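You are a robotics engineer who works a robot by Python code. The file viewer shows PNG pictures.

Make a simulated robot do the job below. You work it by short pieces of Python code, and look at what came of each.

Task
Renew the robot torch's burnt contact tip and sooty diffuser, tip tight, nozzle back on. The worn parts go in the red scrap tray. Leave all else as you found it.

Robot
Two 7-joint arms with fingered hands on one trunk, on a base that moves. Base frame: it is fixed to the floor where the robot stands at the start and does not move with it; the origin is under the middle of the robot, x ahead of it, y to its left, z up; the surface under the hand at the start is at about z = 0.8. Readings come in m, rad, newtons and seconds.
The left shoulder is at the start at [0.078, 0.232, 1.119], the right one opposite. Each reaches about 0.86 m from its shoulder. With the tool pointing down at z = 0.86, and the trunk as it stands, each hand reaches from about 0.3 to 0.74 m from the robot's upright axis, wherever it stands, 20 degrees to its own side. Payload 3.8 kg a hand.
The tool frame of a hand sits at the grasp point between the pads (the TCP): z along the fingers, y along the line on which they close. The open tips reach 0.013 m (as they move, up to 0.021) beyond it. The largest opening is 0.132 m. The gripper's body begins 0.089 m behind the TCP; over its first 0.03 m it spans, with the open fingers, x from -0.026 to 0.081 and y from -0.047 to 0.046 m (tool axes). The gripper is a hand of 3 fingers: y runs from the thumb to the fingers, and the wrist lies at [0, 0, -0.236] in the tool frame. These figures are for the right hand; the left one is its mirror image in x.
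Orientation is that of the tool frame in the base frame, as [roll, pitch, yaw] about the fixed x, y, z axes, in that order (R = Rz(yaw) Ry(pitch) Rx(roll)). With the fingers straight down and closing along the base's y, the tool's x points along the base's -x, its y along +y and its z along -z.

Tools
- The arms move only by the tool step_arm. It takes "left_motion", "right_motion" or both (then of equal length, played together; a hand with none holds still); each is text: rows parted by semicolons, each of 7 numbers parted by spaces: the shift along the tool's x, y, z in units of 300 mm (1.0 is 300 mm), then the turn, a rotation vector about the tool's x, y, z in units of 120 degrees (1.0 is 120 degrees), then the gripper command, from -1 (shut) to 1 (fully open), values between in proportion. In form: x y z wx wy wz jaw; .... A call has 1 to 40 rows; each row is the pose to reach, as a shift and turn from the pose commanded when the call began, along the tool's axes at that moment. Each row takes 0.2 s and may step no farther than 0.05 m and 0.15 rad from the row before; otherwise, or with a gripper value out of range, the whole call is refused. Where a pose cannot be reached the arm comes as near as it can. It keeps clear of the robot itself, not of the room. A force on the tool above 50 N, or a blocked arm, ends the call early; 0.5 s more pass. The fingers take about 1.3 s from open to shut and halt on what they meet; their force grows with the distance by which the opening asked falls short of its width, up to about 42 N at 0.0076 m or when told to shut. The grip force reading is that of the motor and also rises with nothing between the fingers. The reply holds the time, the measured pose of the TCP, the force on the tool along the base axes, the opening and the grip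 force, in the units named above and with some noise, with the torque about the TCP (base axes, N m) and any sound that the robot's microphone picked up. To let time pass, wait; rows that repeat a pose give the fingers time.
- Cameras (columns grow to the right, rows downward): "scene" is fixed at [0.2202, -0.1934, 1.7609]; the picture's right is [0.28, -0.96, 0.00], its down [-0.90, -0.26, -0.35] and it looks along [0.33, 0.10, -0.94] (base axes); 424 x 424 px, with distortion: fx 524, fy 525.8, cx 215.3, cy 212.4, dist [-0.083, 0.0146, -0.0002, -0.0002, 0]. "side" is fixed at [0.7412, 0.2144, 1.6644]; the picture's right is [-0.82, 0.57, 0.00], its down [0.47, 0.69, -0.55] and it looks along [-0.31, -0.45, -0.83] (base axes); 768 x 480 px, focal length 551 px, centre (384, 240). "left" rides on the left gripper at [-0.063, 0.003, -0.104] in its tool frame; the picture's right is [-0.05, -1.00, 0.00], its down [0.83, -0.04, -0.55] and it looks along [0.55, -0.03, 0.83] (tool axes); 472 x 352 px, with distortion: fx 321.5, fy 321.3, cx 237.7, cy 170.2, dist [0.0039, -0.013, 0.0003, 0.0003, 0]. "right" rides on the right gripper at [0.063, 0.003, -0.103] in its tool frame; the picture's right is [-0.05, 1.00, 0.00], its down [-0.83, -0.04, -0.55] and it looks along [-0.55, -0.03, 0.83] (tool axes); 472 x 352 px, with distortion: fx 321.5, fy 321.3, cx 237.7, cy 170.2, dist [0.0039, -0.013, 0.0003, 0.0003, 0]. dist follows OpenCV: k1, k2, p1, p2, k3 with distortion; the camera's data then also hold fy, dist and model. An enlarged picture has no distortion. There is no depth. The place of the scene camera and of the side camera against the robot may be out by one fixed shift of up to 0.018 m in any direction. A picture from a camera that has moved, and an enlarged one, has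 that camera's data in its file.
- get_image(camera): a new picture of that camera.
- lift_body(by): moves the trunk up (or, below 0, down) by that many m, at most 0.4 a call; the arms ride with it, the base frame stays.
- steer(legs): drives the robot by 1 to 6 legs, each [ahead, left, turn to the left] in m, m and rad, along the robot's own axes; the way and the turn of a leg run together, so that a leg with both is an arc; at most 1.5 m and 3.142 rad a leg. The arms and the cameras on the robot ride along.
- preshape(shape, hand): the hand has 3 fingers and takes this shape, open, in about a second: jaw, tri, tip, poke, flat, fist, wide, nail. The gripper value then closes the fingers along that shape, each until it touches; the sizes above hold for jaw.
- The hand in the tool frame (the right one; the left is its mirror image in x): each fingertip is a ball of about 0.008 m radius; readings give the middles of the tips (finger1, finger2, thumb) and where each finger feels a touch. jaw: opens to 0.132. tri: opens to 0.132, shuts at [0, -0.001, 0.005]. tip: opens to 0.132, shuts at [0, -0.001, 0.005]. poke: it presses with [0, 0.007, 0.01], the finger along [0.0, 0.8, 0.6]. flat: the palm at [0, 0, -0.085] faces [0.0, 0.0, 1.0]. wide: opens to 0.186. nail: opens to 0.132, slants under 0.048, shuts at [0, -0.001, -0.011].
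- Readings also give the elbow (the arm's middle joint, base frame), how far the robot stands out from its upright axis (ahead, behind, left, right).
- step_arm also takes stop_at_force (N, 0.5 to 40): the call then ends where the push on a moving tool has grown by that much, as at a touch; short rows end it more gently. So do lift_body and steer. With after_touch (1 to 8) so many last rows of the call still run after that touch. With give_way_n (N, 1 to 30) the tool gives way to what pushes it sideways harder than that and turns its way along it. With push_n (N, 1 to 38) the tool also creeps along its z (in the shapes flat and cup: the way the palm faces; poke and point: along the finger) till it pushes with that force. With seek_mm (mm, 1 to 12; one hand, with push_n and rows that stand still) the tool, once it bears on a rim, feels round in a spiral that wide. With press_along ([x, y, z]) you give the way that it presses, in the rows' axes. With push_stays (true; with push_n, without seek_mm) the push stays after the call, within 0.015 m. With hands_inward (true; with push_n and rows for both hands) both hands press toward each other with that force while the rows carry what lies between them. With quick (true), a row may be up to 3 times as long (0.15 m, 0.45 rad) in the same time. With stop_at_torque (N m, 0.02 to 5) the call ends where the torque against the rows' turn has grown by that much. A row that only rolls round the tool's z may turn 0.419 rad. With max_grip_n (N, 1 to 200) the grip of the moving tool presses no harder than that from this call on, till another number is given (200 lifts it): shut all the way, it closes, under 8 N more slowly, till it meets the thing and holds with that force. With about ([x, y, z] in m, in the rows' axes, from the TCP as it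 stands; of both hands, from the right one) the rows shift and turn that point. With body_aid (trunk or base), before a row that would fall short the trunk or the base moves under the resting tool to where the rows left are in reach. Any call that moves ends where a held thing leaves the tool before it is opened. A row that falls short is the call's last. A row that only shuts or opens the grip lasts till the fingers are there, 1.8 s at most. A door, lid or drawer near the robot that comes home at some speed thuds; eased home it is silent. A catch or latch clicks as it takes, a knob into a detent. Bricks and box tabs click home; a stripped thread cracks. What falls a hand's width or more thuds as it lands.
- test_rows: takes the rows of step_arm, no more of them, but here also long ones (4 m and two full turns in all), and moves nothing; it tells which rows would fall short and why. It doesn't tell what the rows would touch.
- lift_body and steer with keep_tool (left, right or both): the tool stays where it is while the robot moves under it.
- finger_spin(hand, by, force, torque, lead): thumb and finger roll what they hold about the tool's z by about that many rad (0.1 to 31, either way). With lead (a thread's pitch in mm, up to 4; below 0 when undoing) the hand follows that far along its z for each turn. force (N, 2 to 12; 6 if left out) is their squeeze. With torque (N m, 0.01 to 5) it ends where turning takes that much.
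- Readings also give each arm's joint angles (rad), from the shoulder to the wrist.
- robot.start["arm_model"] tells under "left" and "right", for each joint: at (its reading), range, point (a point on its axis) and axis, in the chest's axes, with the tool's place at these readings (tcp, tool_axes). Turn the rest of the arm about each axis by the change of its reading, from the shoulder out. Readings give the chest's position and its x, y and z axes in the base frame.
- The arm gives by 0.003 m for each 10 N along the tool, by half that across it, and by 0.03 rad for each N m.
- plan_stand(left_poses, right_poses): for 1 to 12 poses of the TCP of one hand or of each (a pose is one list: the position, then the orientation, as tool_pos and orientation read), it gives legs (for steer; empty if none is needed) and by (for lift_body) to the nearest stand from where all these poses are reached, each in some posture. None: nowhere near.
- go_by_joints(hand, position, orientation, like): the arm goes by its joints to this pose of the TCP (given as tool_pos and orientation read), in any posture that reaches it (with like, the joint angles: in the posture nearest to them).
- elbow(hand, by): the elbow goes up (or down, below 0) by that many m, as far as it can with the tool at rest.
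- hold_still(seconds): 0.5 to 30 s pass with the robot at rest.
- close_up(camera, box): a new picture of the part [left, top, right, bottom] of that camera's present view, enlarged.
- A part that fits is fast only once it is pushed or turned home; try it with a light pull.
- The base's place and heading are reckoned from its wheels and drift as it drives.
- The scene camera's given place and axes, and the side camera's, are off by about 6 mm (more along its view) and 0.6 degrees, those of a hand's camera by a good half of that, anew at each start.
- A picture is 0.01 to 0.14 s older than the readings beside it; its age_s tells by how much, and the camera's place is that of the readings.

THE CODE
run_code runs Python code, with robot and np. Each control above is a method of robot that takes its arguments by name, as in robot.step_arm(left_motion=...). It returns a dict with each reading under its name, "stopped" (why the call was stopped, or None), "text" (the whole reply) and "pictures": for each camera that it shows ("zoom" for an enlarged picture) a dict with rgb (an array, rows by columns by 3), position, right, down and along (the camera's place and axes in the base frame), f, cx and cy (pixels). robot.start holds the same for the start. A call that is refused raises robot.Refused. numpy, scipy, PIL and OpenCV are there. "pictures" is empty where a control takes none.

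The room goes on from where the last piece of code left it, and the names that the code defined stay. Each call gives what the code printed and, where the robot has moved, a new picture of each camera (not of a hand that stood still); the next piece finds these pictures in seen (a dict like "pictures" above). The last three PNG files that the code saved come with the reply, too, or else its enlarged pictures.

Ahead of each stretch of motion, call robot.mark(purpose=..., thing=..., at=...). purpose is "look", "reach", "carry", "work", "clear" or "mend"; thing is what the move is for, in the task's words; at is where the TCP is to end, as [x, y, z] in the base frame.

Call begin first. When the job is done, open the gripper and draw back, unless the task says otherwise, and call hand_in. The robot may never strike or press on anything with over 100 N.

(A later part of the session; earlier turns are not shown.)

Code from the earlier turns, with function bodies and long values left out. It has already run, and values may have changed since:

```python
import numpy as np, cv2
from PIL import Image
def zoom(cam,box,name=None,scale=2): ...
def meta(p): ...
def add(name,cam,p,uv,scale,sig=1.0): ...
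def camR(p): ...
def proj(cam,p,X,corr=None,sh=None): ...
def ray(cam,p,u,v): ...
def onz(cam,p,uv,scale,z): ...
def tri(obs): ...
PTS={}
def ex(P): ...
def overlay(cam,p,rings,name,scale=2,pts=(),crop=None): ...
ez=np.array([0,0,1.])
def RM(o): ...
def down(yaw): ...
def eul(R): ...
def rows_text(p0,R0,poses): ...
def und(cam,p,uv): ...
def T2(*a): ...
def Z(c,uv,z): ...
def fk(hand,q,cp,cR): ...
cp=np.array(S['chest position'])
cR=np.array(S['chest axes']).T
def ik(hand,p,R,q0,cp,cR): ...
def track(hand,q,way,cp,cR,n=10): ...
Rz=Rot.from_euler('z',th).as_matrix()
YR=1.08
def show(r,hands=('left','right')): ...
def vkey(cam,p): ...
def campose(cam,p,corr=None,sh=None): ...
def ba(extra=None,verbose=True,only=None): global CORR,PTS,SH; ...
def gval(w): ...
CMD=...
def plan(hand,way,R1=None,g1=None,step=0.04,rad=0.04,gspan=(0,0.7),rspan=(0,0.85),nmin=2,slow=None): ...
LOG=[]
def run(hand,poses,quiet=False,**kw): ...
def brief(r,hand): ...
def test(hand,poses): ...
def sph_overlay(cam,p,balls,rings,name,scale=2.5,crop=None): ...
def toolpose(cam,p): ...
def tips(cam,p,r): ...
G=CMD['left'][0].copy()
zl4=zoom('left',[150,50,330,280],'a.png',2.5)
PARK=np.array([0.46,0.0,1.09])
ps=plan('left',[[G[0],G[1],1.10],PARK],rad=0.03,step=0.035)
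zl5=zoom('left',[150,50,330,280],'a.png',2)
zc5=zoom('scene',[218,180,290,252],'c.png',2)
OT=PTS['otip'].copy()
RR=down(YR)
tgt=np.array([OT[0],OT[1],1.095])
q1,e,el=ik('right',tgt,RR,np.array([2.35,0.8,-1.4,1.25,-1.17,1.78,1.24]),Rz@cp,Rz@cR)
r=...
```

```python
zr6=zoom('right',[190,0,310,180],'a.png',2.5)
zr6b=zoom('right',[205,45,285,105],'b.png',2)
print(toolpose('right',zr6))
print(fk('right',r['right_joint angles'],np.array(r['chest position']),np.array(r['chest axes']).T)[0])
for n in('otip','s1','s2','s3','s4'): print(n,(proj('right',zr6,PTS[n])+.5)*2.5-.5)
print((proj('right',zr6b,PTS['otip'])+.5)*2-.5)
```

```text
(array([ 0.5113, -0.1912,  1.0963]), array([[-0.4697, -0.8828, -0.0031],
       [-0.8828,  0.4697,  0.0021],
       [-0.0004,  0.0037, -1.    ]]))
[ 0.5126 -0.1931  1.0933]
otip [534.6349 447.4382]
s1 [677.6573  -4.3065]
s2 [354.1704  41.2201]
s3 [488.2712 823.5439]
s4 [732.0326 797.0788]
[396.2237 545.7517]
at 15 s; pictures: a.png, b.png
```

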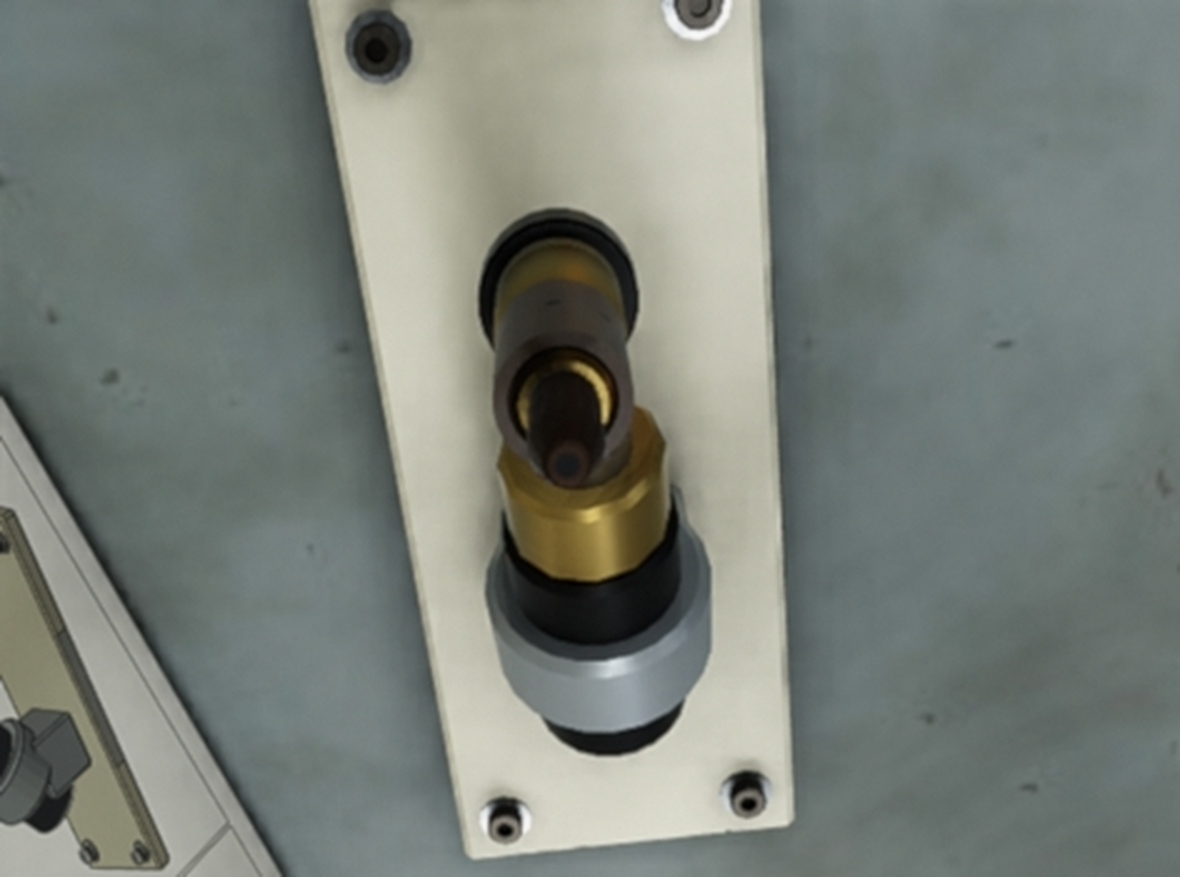

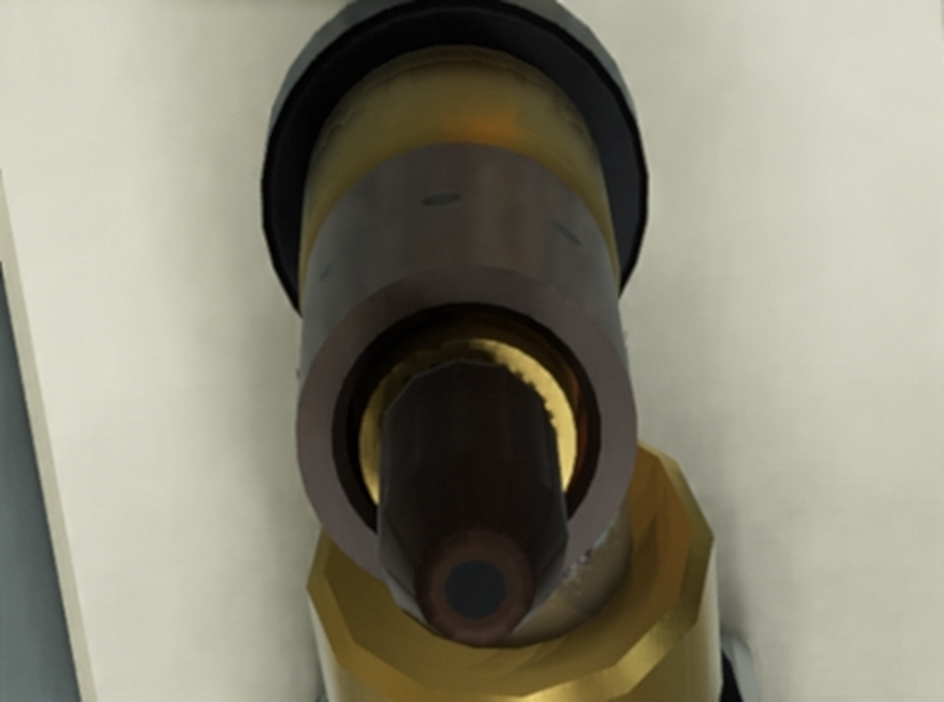

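```python
add('otip','right',zr6b,(475,588),2); add('s2','right',zr6,(377,50),2.5); add('s3','right',zr6,(506,828),2.5); add('s4','right',zr6,(749,801),2.5); add('s1','right',zr6,(700,6),2.5,2)
add('otip','scene',zc5,(465,280),2); add('s2','scene',zc5,(624,659),2)
ba(ex,only=['noz','otip','ntip','ndif','y3b'])
zr6f=zoom('right',[0,0,472,352])
sph_overlay('right',zr6f,tips('right',zr6f,r),[],'a.png')
```

```text
cost 18.82120398020006 n 116
scene [ 0.0026 -0.0004  0.0063 -0.0101  0.0107  0.0081]
side [ 0.0018  0.0003 -0.0026  0.0012 -0.0082  0.0015]
right [-0.0016 -0.0023 -0.0075  0.0022 -0.0023 -0.0053]
left [-0.0012  0.0004  0.0008 -0.001   0.0004 -0.0001]
left view [ 0.0005 -0.     -0.0001  0.     -0.0005  0.0004]
left view [-0.0002  0.0002 -0.0001  0.0003  0.0001 -0.0002]
left view [-0.0003  0.0003  0.0003 -0.0002  0.0005 -0.0002]
right view [ 0.0002  0.0002 -0.0001  0.0001 -0.      0.0001]
right view [-0.0005 -0.      0.0003  0.0002  0.0005  0.0004]
right view [ 0.0003 -0.0005 -0.0001 -0.0001 -0.0008 -0.0002]
drift [ 0.0001 -0.0005  0.0024]
shift [ 0.0039 -0.0055 -0.0065]
ndif [ 0.3726 -0.3561  0.8369] [0.0011 0.0012 0.0023]
noz [ 0.5095 -0.1913  1.0228] [0.0011 0.001  0.0018]
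ntip [ 0.3942 -0.3067  0.8329] [0.0011 0.0011 0.0023]
otip [ 0.5094 -0.1912  1.0209] [0.0011 0.0009 0.0018]
y3b [ 0.3776 -0.2701  0.7992] [0.001  0.001  0.0024]
at 15 s; pictures: a.png
```

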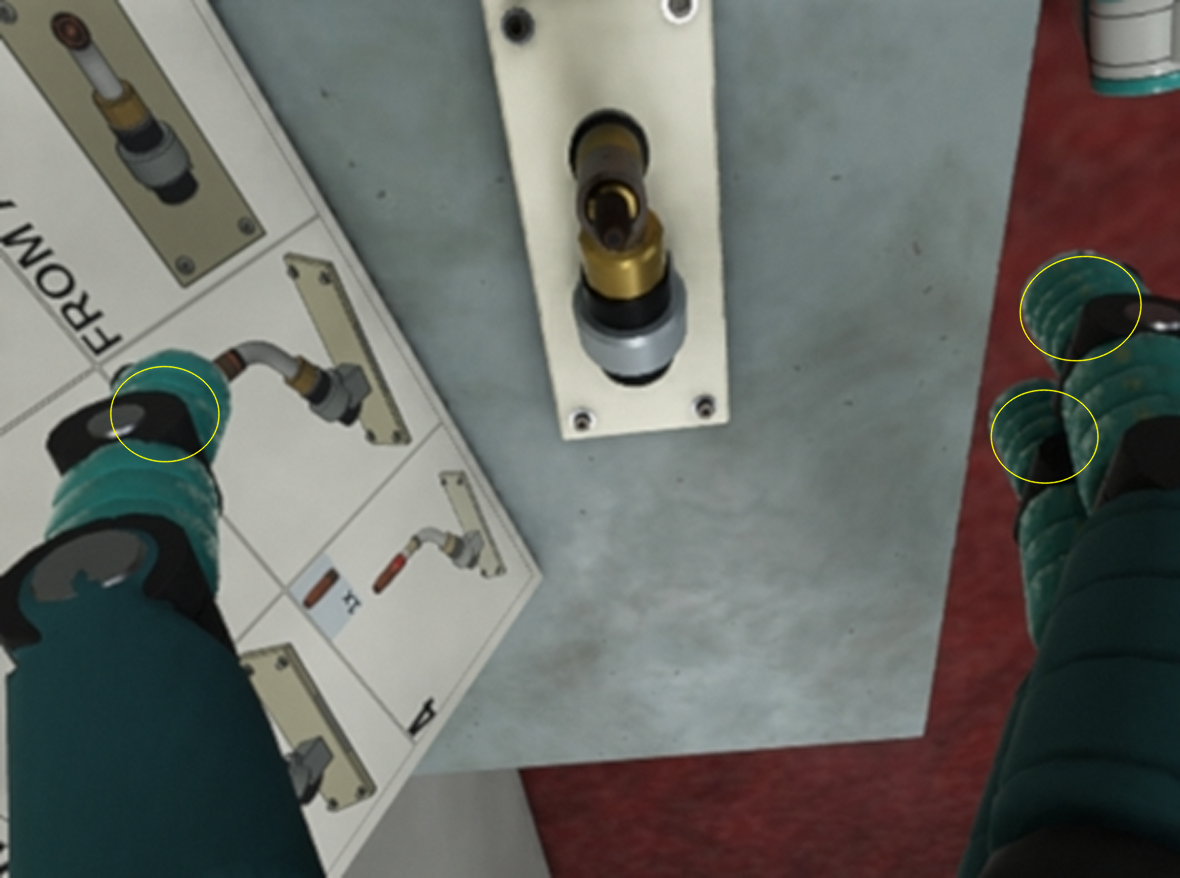

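```python
OT=PTS['otip'].copy()
GT=np.array([OT[0]+0.0003,OT[1],1.016])+0.0005*RR[:,1]
robot.mark(purpose='reach',thing='burnt contact tip',at=[float(a) for a in GT])
ps=plan('right',[GT],g1=gval(0.026),step=0.018,gspan=(0,0.8)); print(len(ps))
r=run('right',ps)
def fkpos(r,h): return fk(h,r[h+'_joint angles'],np.array(r['chest position']),np.array(r['chest axes']).T)[0]
zr7=zoom('right',[150,70,330,205]); print(toolpose('right',zr7)[0],fkpos(r,'right'))
sph_overlay('right',zr7,tips('right',zr7,r),[(OT,0.003),(OT-ez*0.006,0.0047),(OT-ez*0.0216,0.0047)],'a.png')
zs7=zoom('side',[305,180,433,260],'b.png',1.5)
```

```text
8
time_s: 17.8
right_tool_pos: [0.5091, -0.1923, 1.0176]
right_orientation: [3.138, 0.0, -2.059]
right_force: [0.0, 0.2, -0.8]
right_torque: [0.03, 0.04, -0.01]
right_grip_width: 0.0255
right_finger_force: 0.1
right_fingertips: [[0.0119, 0.0201, 0.0053], [-0.012, 0.0197, 0.0049], [0.0006, -0.0219, 0.0043]]
right_joint angles: [2.21, 0.819, -1.403, 1.403, -1.257, 1.648, 1.316]
right joints allow a turn about the tool's z of: [1.745, -4.363]
cmd [ 0.5092 -0.191   1.016 ]
[ 0.5094 -0.1925  1.0173] [ 0.5105 -0.1916  1.0178]
at 18 s; pictures: scene, right, side, a.png, b.png
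```

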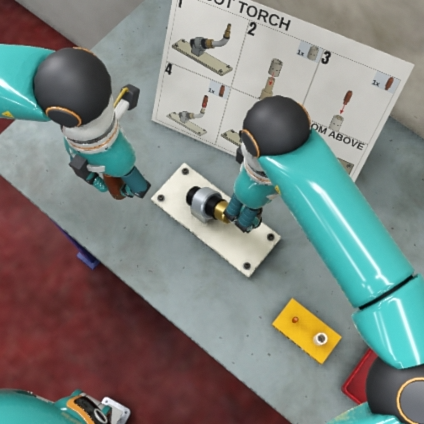

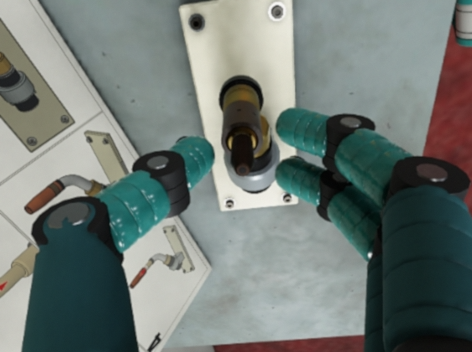

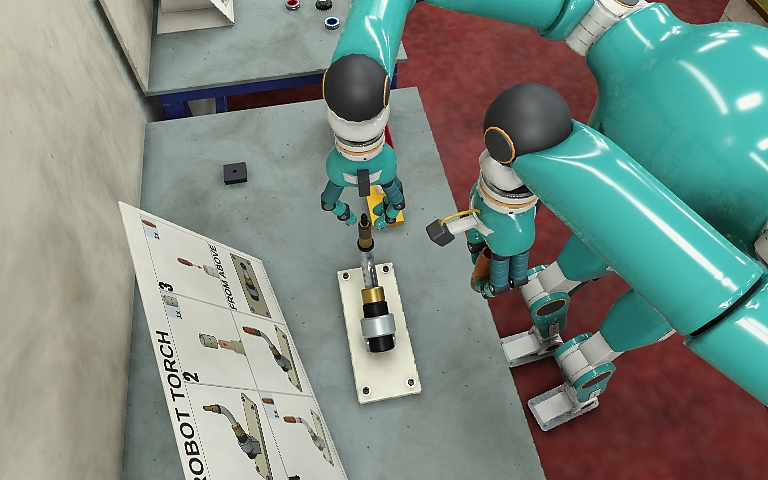

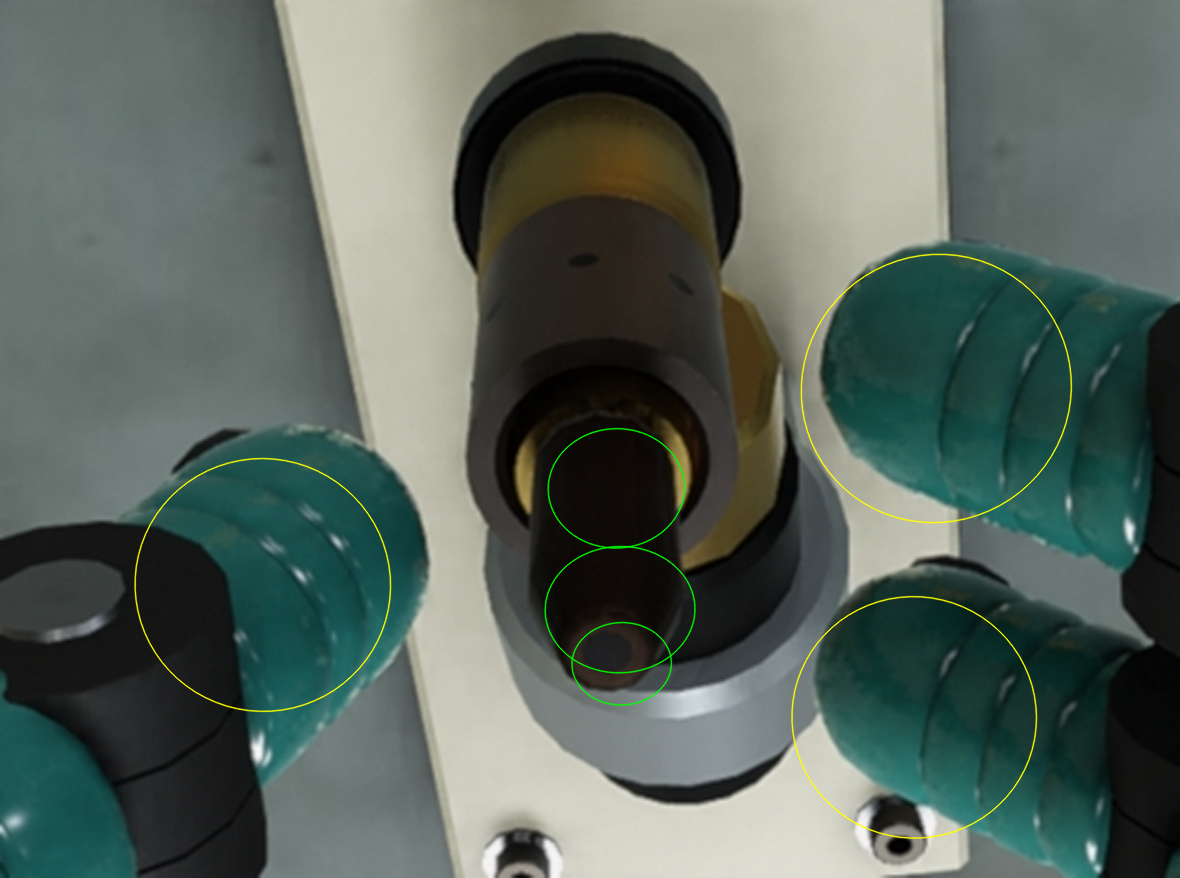

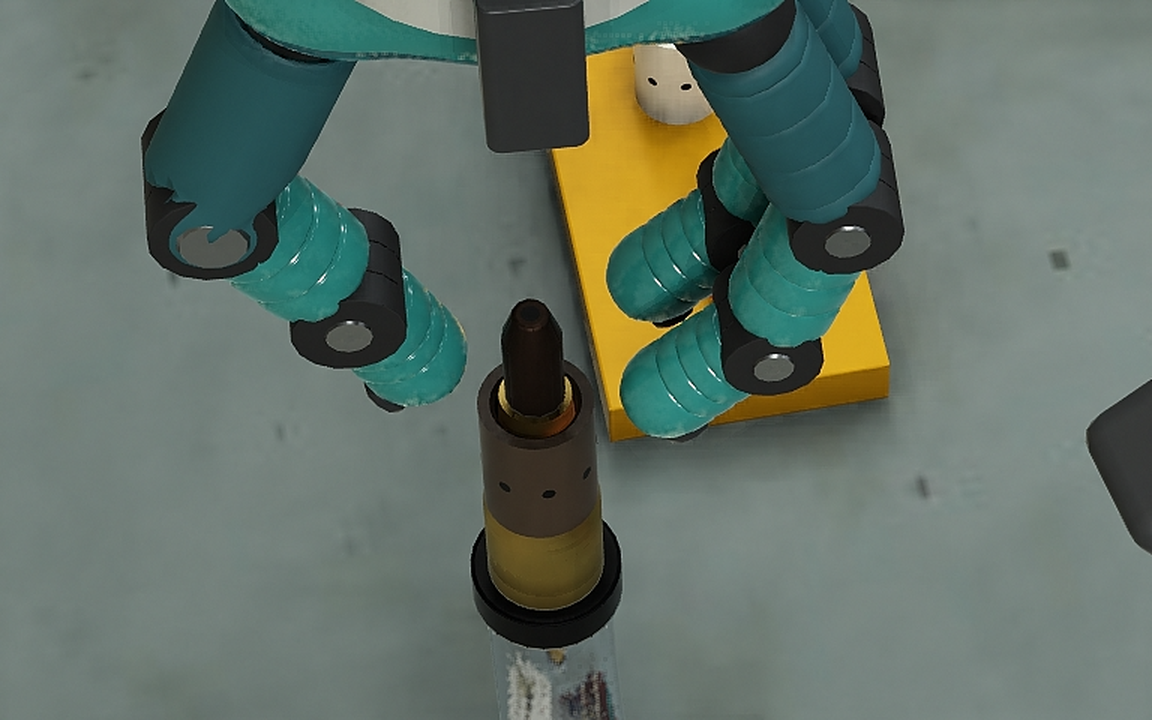

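```python
add('otip','right',zr7,(605,648),2.5); add('s4','right',zr7,(900,845),2.5)
for n,a,b in (('f1',(950,367),(652,276)),('f2',(930,679),(666,393)),('th',(295,559),(415,353))):
    add(n,'right',zr7,a,2.5,1.5); add(n,'side',zs7,b,1.5,1.5)
FT=[(zr7,dict(f1=[0.012,0.0205,0.005],f2=[-0.012,0.0205,0.005],th=[0,-0.0215,0.0043]))]
def ex2(P):
    r=ex(P); return r
ba(ex2,only=['otip','ntip','ndif','y3b','f1','f2','th'])
tp,tR=toolpose('right',zr7)
for n in('f1','f2','th','otip'): print(n,tR.T@(PTS[n]-tp))
mid=(PTS['f1']+PTS['f2']+2*PTS['th'])/4
print('tip top from the middle of the pinch, tool axes',tR.T@(PTS['otip']-mid))
```

```text
cost 24.261952826611427 n 123
scene [ 0.0027 -0.0008  0.0076 -0.0096  0.0102  0.0078]
side [ 0.0021 -0.0002 -0.0021  0.0005 -0.0086  0.0013]
right [-0.0013 -0.0021 -0.0064  0.002  -0.0022 -0.0055]
left [-0.0007  0.0005  0.0007 -0.0006  0.0002 -0.0001]
left view [ 0.0005 -0.0001 -0.0001  0.     -0.0005  0.0004]
left view [-0.0002  0.0001 -0.0001  0.0003  0.     -0.0002]
left view [-0.0004  0.0003  0.0003 -0.0002  0.0006 -0.0002]
right view [ 0.0002  0.0002  0.0001  0.0002 -0.0002  0.0001]
right view [-0.0006 -0.      0.0007  0.0002  0.0004  0.0004]
right view [ 0.0001  0.001  -0.0005 -0.0001  0.0001  0.0001]
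right view [ 0.0003 -0.0015 -0.0002 -0.0003 -0.0009 -0.0003]
drift [ 0.     -0.0006  0.002 ]
shift [ 0.0036 -0.0062 -0.0068]
f1 [ 0.485  -0.193   1.0114] [0.001  0.0009 0.0019]
f2 [ 0.4959 -0.1728  1.0108] [0.001  0.0009 0.0019]
ndif [ 0.373  -0.3561  0.8376] [0.001  0.0012 0.0023]
ntip [ 0.3945 -0.3068  0.8336] [0.001  0.001  0.0023]
otip [ 0.5094 -0.1917  1.0213] [0.001  0.0009 0.0018]
th [ 0.5257 -0.202   1.0118] [0.0011 0.0009 0.0019]
y3b [ 0.378  -0.2704  0.7999] [0.001  0.001  0.0024]
f1 [0.0128 0.0209 0.0054]
f2 [-0.0101  0.0208  0.0061]
th [ 0.0017 -0.0193  0.0049]
otip [ 0.0003  0.     -0.0045]
tip top from the middle of the pinch, tool axes [-0.0012 -0.0008 -0.0098]
at 18 s; pictures: none, as the robot has not moved
```

```python
GT=CMD['right'][0]+RR@np.array([-0.001,-0.0028,0.0007])
r=run('right',[(GT,RR,gval(0.018)),(GT,RR,-1)],max_grip_n=6)
zr8=zoom('right',[180,90,300,180],'a.png',2.5); print(toolpose('right',zr8)[0],fkpos(r,'right'))
zs8=zoom('side',[305,180,433,260],'b.png',1.5)
```

```text
time_s: 19.5
right_tool_pos: [0.5133, -0.1918, 1.0167]
right_orientation: [3.138, 0.0, -2.059]
right_force: [2.4, -1.6, 0.7]
right_torque: [0.0, 0.01, -0.04]
right_grip_width: 0.0009
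right_finger_force: 5.5
right_fingertips: [[0.0116, 0.005, 0.0037], [-0.0119, 0.0048, 0.0033], [-0.0003, -0.01, 0.0038]]
right_touch: [[0.0039, 0.0045, 0.0045], [-0.0045, 0.0028, 0.0045], [-0.0015, -0.0028, 0.0029]]
right_joint angles: [2.21, 0.812, -1.405, 1.386, -1.26, 1.649, 1.306]
right joints allow a turn about the tool's z of: [1.745, -4.363]
cmd [ 0.5122 -0.1914  1.0153]
[ 0.5122 -0.1926  1.0184] [ 0.5142 -0.1924  1.0174]
at 19 s; pictures: scene, right, side, a.png, b.png
```

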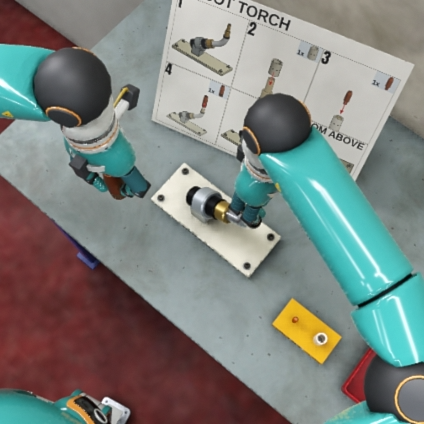

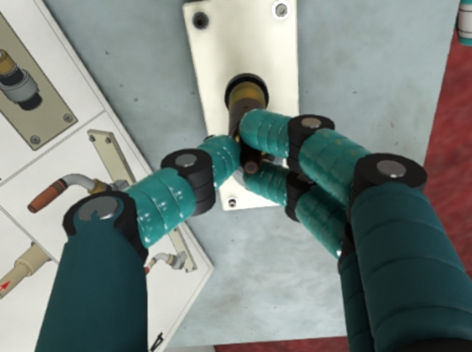

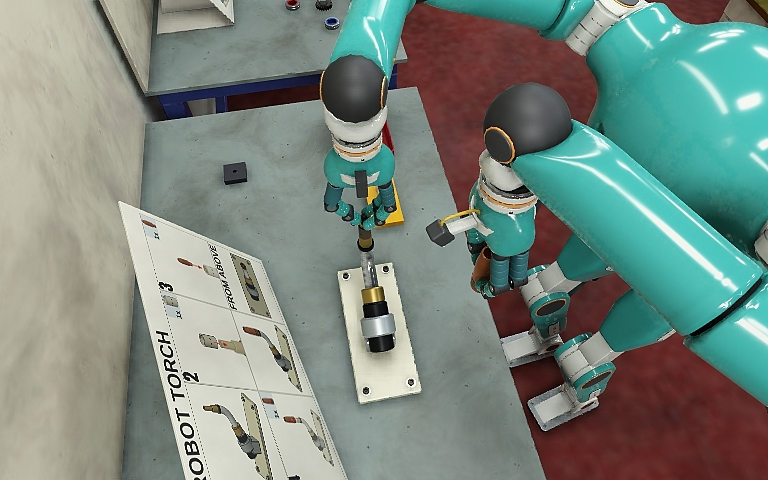

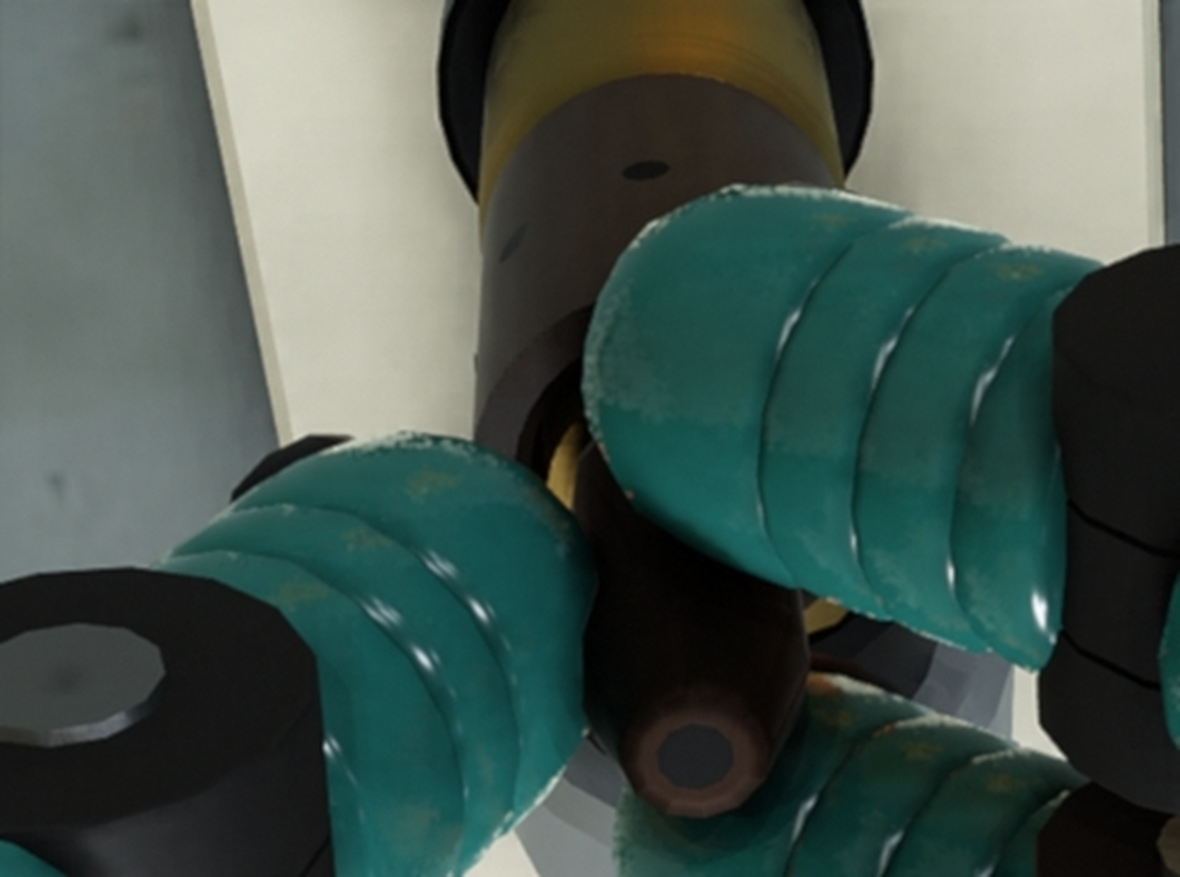

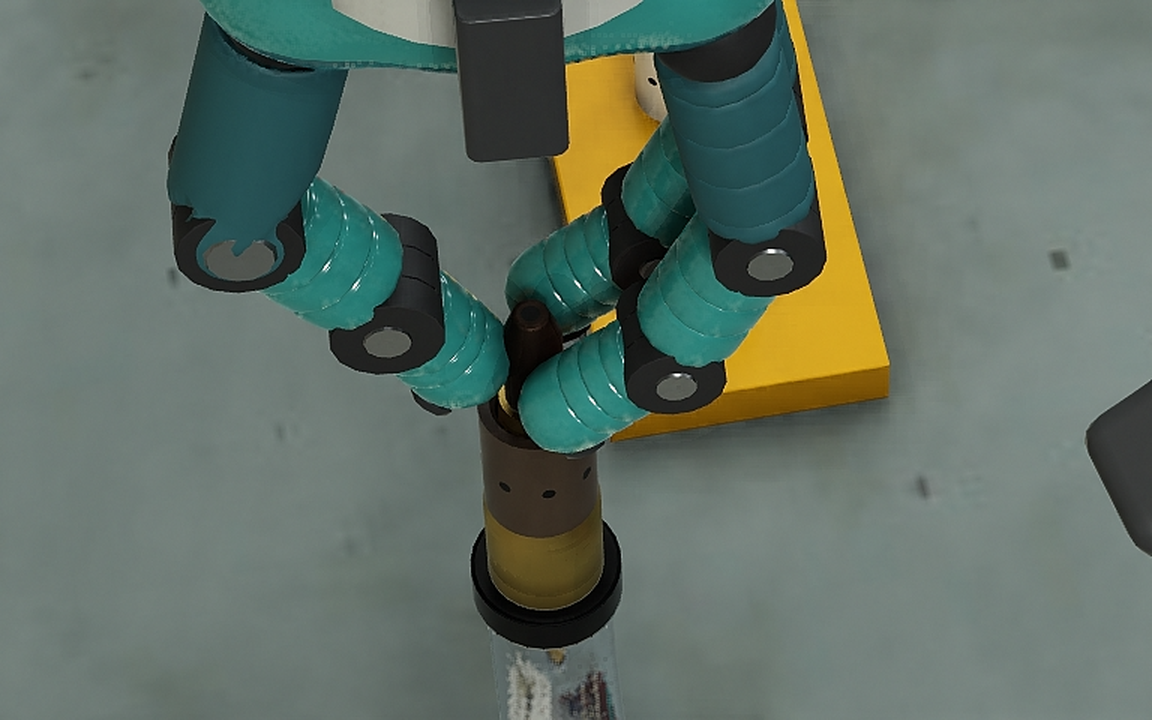

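```python
robot.mark(purpose='work',thing='burnt contact tip',at=[float(a) for a in GT])
r=robot.finger_spin(hand='right',by=-3.0,force=8,lead=-1.0); LOG.append(r); brief(r,'right')
zr9=zoom('right',[180,90,300,180],'a.png',2.5); print(toolpose('right',zr9)[0],fkpos(r,'right'))
zs9=zoom('side',[305,180,433,260],'b.png',1.5)
```

```text
time_s: 31.5
right_tool_pos: [0.5062, -0.1836, 1.0171]
right_orientation: [-3.129, 0.021, 0.944]
right_force: [0.7, -3.2, 0.0]
right_mean force: [-3.12, -1.54, 1.72]
right_torque: [0.0, -0.02, -0.01]
right_grip_width: 0.0065
right_finger_force: 0.0
right_fingertips: [[0.012, 0.0101, 0.0042], [-0.0123, 0.0137, 0.0061], [0.0002, -0.0126, 0.0041]]
right_touch: [-, [-0.0062, 0.0107, 0.0068], -]
right_joint angles: [2.126, 0.773, -1.234, 1.391, -1.353, 1.773, -1.641]
fingers rolled: -3.002
strokes: 2
cmd [ 0.5122 -0.1914  1.0153]
[ 0.5052 -0.1848  1.0171] [ 0.5054 -0.1855  1.0172]
at 31 s; pictures: scene, right, side, a.png, b.png
```

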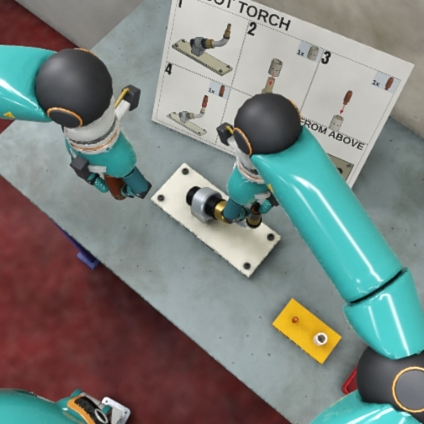

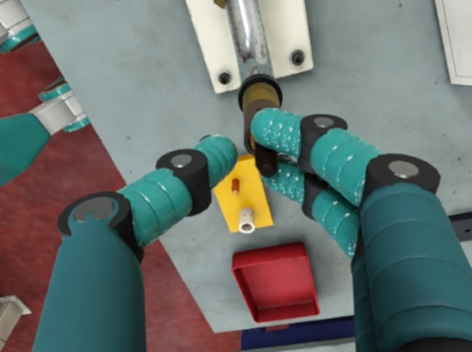

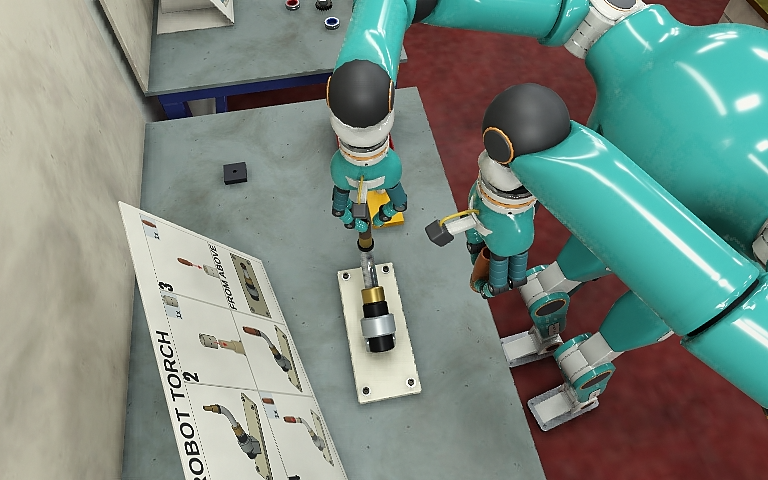

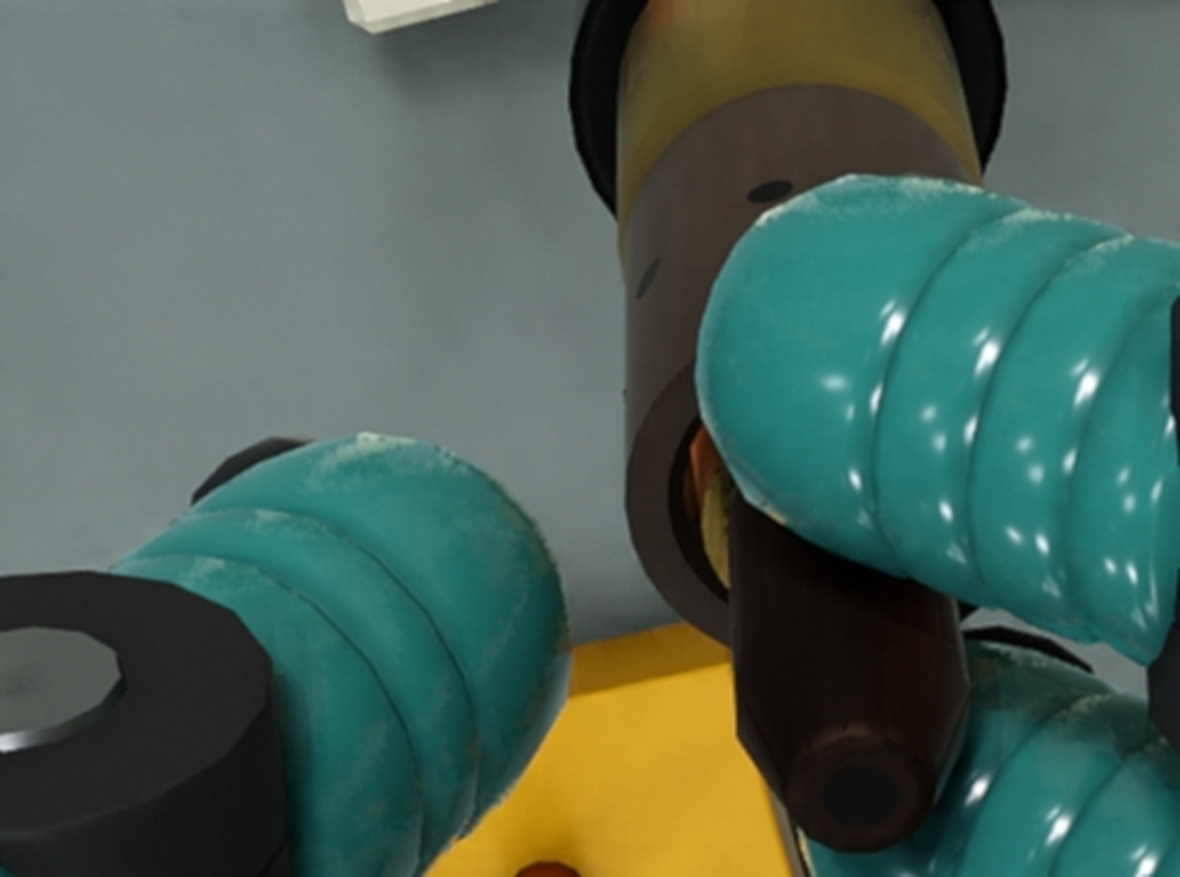

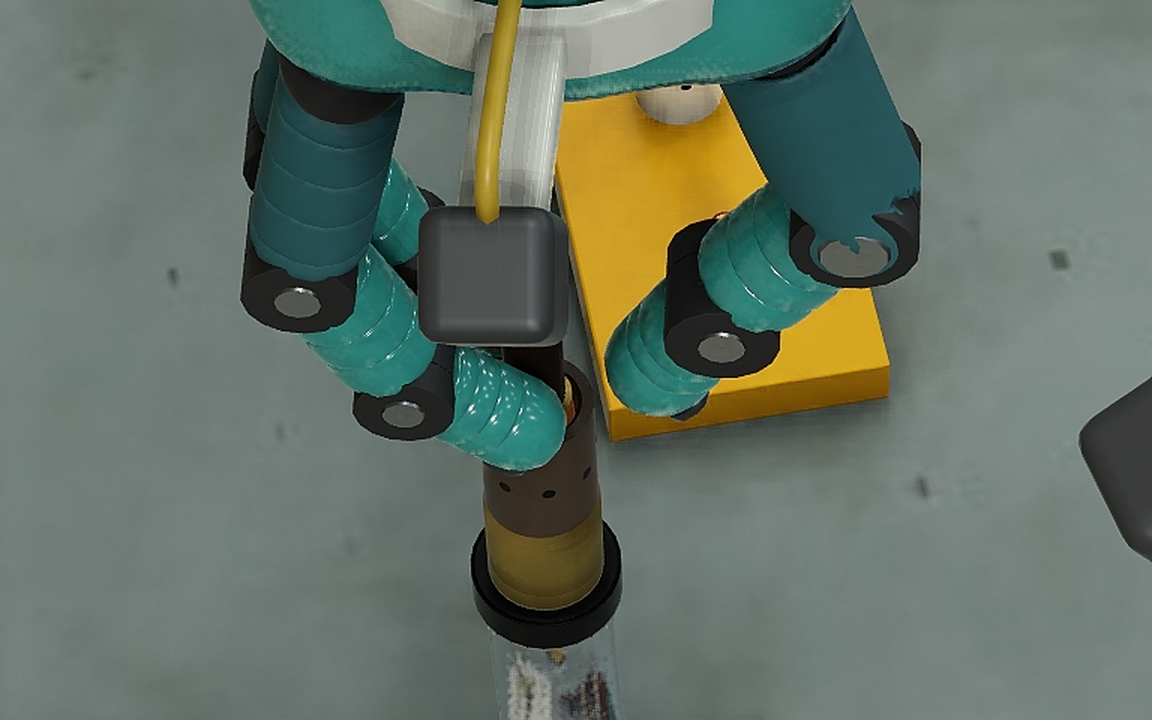

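```python
zc9=zoom('scene',[218,180,290,252],'a.png',2)
zr9f=zoom('right',[170,30,350,200],'b.png',2.5)
tp,tR=toolpose('right',zr9f); print(tp,eul(tR))
for n in('otip','s1','s2','ntip','ndif'): print(n,(proj('right',zr9f,PTS[n])+.5)*2.5-.5)
print(tR.T@(PTS['otip']-tp))
print(r['text'])
```

```text
[ 0.5052 -0.1848  1.0171] [-3.1267  0.0227  0.9433]
otip [599.694  753.4121]
s1 [398.1034 260.2705]
s2 [778.3522 161.2793]
ntip [454.5463 845.2168]
ndif [ 514.4966 1024.5786]
[-0.0032  0.0074 -0.0042]
time_s: 31.5
left_tool_pos: [0.4601, 0.0002, 1.0882]
left_orientation: [3.141, 0.001, 2.896]
left_force: [0.2, -0.4, -1.0]
left_mean force: [0.12, 0.12, -1.17]
left_torque: [0.0, 0.03, -0.01]
left_grip_width: 0.0166
left_finger_force: 22.0
left_shape: jaw
left_fingertips: [[-0.0117, 0.0155, 0.0047], [0.0117, 0.0141, 0.0053], [0.0001, -0.0172, 0.0038]]
left_touch: [[-0.0087, 0.012, 0.0054], [0.0067, 0.0107, 0.0055], [-0.0006, -0.011, 0.0039]]
left_joint angles: [2.377, 1.1, -1.379, 1.775, -1.066, 1.71, -0.337]
left_elbow: [0.4062, 0.2881, 1.2642]
right_tool_pos: [0.5062, -0.1836, 1.0171]
right_orientation: [-3.129, 0.021, 0.944]
right_force: [0.7, -3.2, 0.0]
right_mean force: [-3.12, -1.54, 1.72]
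right_torque: [0.0, -0.02, -0.01]
right_grip_width: 0.0065
right_finger_force: 0.0
right_shape: tip
right_fingertips: [[0.012, 0.0101, 0.0042], [-0.0123, 0.0137, 0.0061], [0.0002, -0.0126, 0.0041]]
right_touch: [-, [-0.0062, 0.0107, 0.0068], -]
right_joint angles: [2.126, 0.773, -1.234, 1.391, -1.353, 1.773, -1.641]
right_elbow: [0.3006, -0.3855, 1.1926]
trunk travel left (down, up): [-0.4, 0.081]
robot x, y, heading: [0.0, 0.0036, -0.252]
stands out: [0.593, 0.28, 0.443, 0.368]
chest position: [0.032, -0.0089, 1.1032]
chest axes: [[0.8884, -0.2245, -0.4005], [0.245, 0.9695, 0.0002], [0.3882, -0.0983, 0.9163]]
fingers rolled: -3.002
strokes: 2
at 31 s; pictures: a.png, b.png
```

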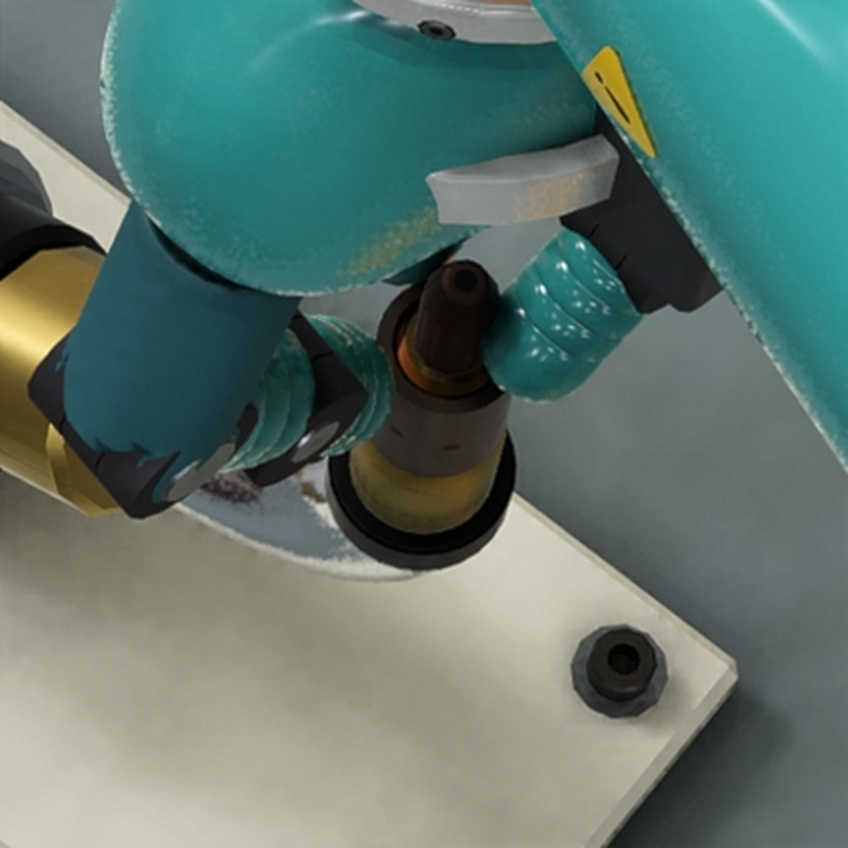

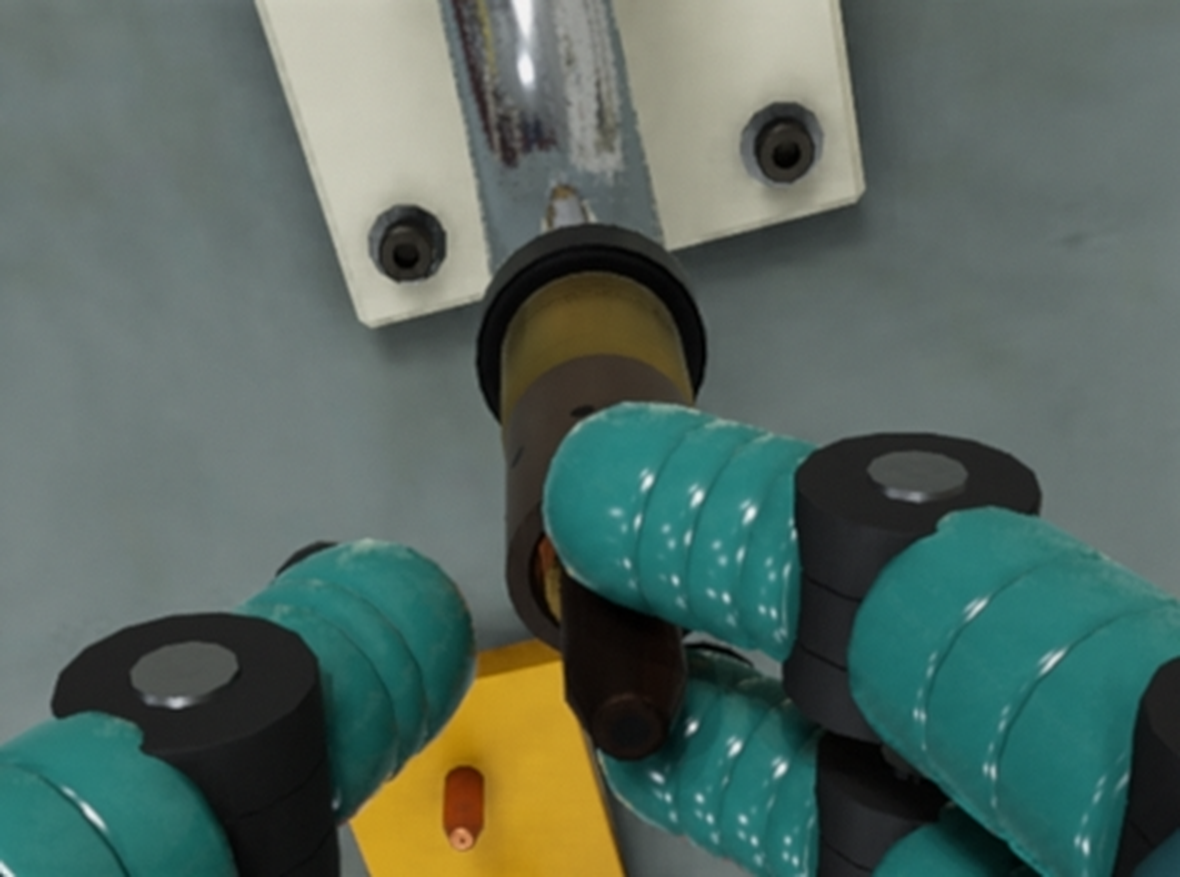

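```python
def side_by_side(items,name,scale=6,gain=2.5):
    ims=[]
    for p,(l,t,rr,b) in items:
        a=p['rgb'][t:b,l:rr].astype(float); a=255*(np.clip(a*gain,0,255)/255)**0.8
        ims.append(cv2.resize(a.astype(np.uint8),None,fx=scale,fy=scale,interpolation=cv2.INTER_CUBIC))
    h=max(i.shape[0] for i in ims)
    Image.fromarray(np.hstack([np.pad(i,((0,h-i.shape[0]),(0,6),(0,0))) for i in ims])).save(name)
side_by_side([(zc5,(190,115,270,215)),(zc9,(190,115,270,215))],'a.png',7)
side_by_side([(zr8,(215,200,345,340)),(zr9,(275,210,405,350))],'b.png',4.5,4)
add('otip','right',zr9,(860,793),2.5,2); add('s1','right',zr9f,(406,255),2.5); add('s2','right',zr9f,(787,155),2.5); add('ntip','right',zr9f,(461,839),2.5)
ba(ex2,only=['otip','ntip','ndif','y3b','f1','f2','th'])
for z in (zr7,zr9):
    tp,tR=toolpose('right',z); print(tp,tR.T@(PTS['otip']-tp))
tp,tR=toolpose('right',zr7)
for n in('f1','f2','th'): print(n,tR.T@(PTS[n]-tp))
```

```text
cost 26.23071354348705 n 131
scene [ 0.0029 -0.0008  0.006  -0.0111  0.01    0.0081]
side [ 0.0019  0.0003 -0.0022  0.0014 -0.0075  0.0008]
right [-0.0026 -0.0014 -0.0066  0.0028 -0.0008 -0.0053]
left [-0.0009 -0.0007  0.     -0.002   0.0004 -0.0001]
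left view [ 0.0005 -0.0001 -0.0001 -0.     -0.0006  0.0004]
left view [-0.0001  0.0002 -0.0002  0.0003  0.0002 -0.0002]
left view [-0.0003  0.0003  0.0002 -0.0002  0.0006 -0.0002]
right view [ 0.0003  0.0003  0.      0.0002 -0.0002  0.0001]
right view [-0.0006  0.      0.0007  0.0001  0.0003  0.0005]
right view [ 0.      0.0009 -0.0007 -0.0002  0.0001  0.0001]
right view [ 0.0004 -0.0015 -0.0002 -0.0002 -0.0009 -0.0004]
right view [-0.0003  0.      0.0004 -0.     -0.0003  0.0001]
drift [ 0.     -0.0005  0.0022]
shift [ 0.0057 -0.0061 -0.0062]
f1 [ 0.4861 -0.193   1.0111] [0.0005 0.0005 0.0018]
f2 [ 0.497  -0.1728  1.0106] [0.0005 0.0006 0.0018]
ndif [ 0.3736 -0.3566  0.837 ] [0.0007 0.0007 0.0021]
ntip [ 0.3951 -0.3071  0.833 ] [0.0006 0.0006 0.0021]
otip [ 0.5106 -0.1917  1.021 ] [0.0005 0.0005 0.0018]
th [ 0.527  -0.2021  1.0115] [0.0006 0.0006 0.0018]
y3b [ 0.3785 -0.2706  0.7993] [0.0006 0.0006 0.0022]
[ 0.5094 -0.1916  1.0166] [-0.0004 -0.0011 -0.0045]
[ 0.5048 -0.1848  1.0175] [-0.0023  0.0087 -0.0036]
f1 [0.0122 0.0199 0.0055]
f2 [-0.0108  0.0198  0.0061]
th [ 0.001  -0.0204  0.005 ]
at 31 s; pictures: a.png, b.png
```

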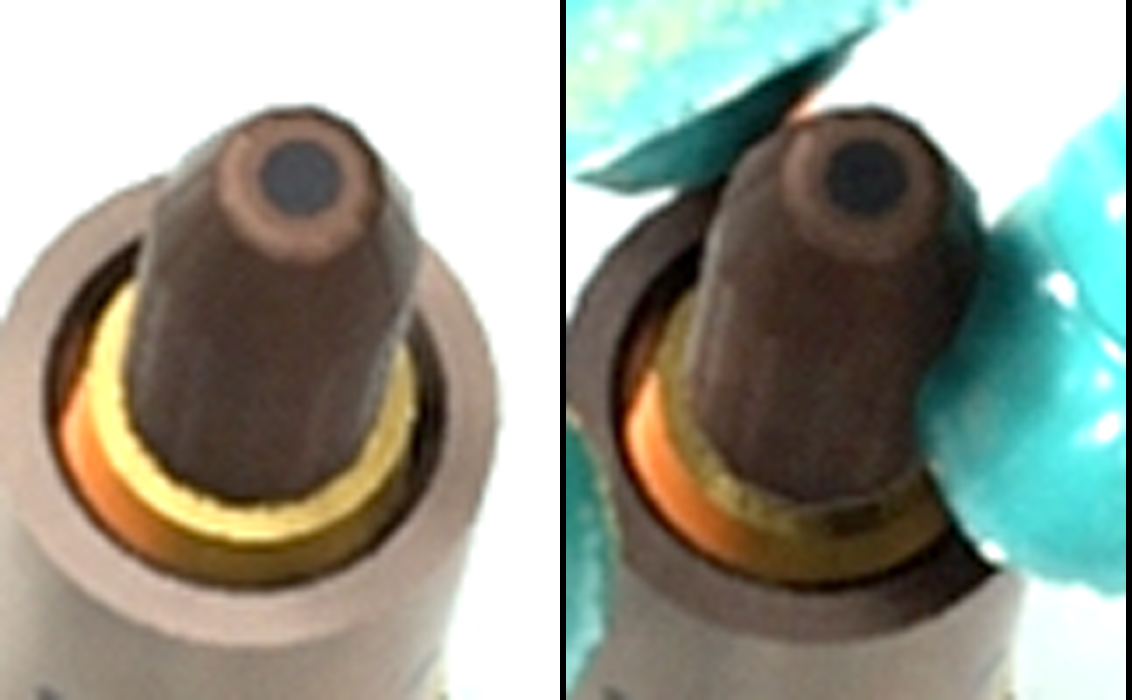

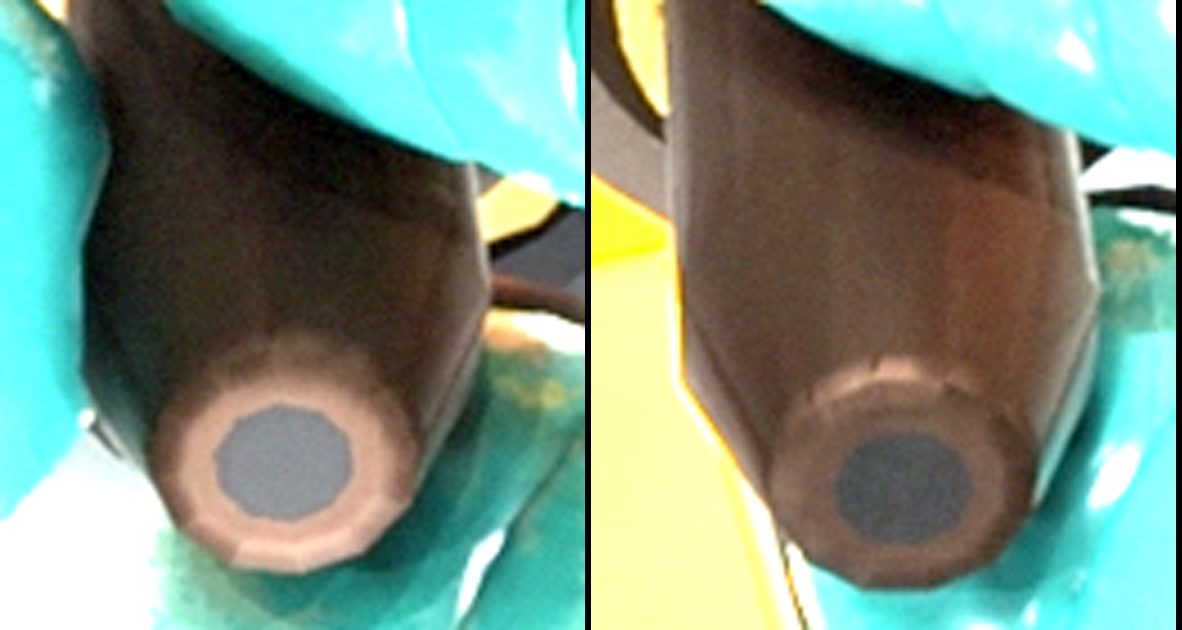

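```python
AX=PTS['otip'].copy()   # torch axis, top of the seated tip
tp,tR=toolpose('right',zr9)
YAW=float(np.arctan2(-tR[1,0],-tR[0,0]))%(2*np.pi); print(YAW)
CMD['right']=[tp.copy(),tR.copy(),gval(0.0065)]
def tcp_for(off,yaw,z,ax=None):
    ax=AX if ax is None else ax
    p=np.array([ax[0],ax[1],0])-down(yaw)@np.array([off[0],off[1],0]); p[2]=z; return p
OFF2=np.array([-0.0063,0.0])
tg=tcp_for(OFF2,YAW,1.0155)
robot.mark(purpose='mend',thing='burnt contact tip',at=[float(a) for a in tg])
p0=CMD['right'][0]
ps=[(p0+(tg-p0)*s,down(YAW),gval(w)) for s,w in ((0.15,0.014),(0.6,0.016),(1,0.016))]
r=run('right',ps)
zr10=zoom('right',[180,90,300,180]); tp,tR=toolpose('right',zr10); print(tp,fkpos(r,'right'),eul(tR))
sph_overlay('right',zr10,[],[(AX,0.003),(AX-ez*0.006,0.0047),(AX-ez*0.0216,0.0047)],'a.png')
```

```text
4.084932122176782
time_s: 33.3
right_tool_pos: [0.5145, -0.1866, 1.0133]
right_orientation: [3.138, 0.0, 0.942]
right_force: [1.1, 0.3, -0.7]
right_torque: [-0.01, 0.02, 0.03]
right_grip_width: 0.0169
right_finger_force: 0.0
right_fingertips: [[0.0126, 0.0165, 0.0045], [-0.0126, 0.0163, 0.0053], [-0.0004, -0.0173, 0.0041]]
right_joint angles: [2.119, 0.775, -1.234, 1.384, -1.375, 1.749, -1.655]
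right joints allow a turn about the tool's z of: [4.712, -1.222]
cmd [ 0.5143 -0.1866  1.0155]
[ 0.5136 -0.1868  1.0145] [ 0.5138 -0.187   1.0145] [3.1385 0.001  0.9405]
at 33 s; pictures: scene, right, side, a.png
```

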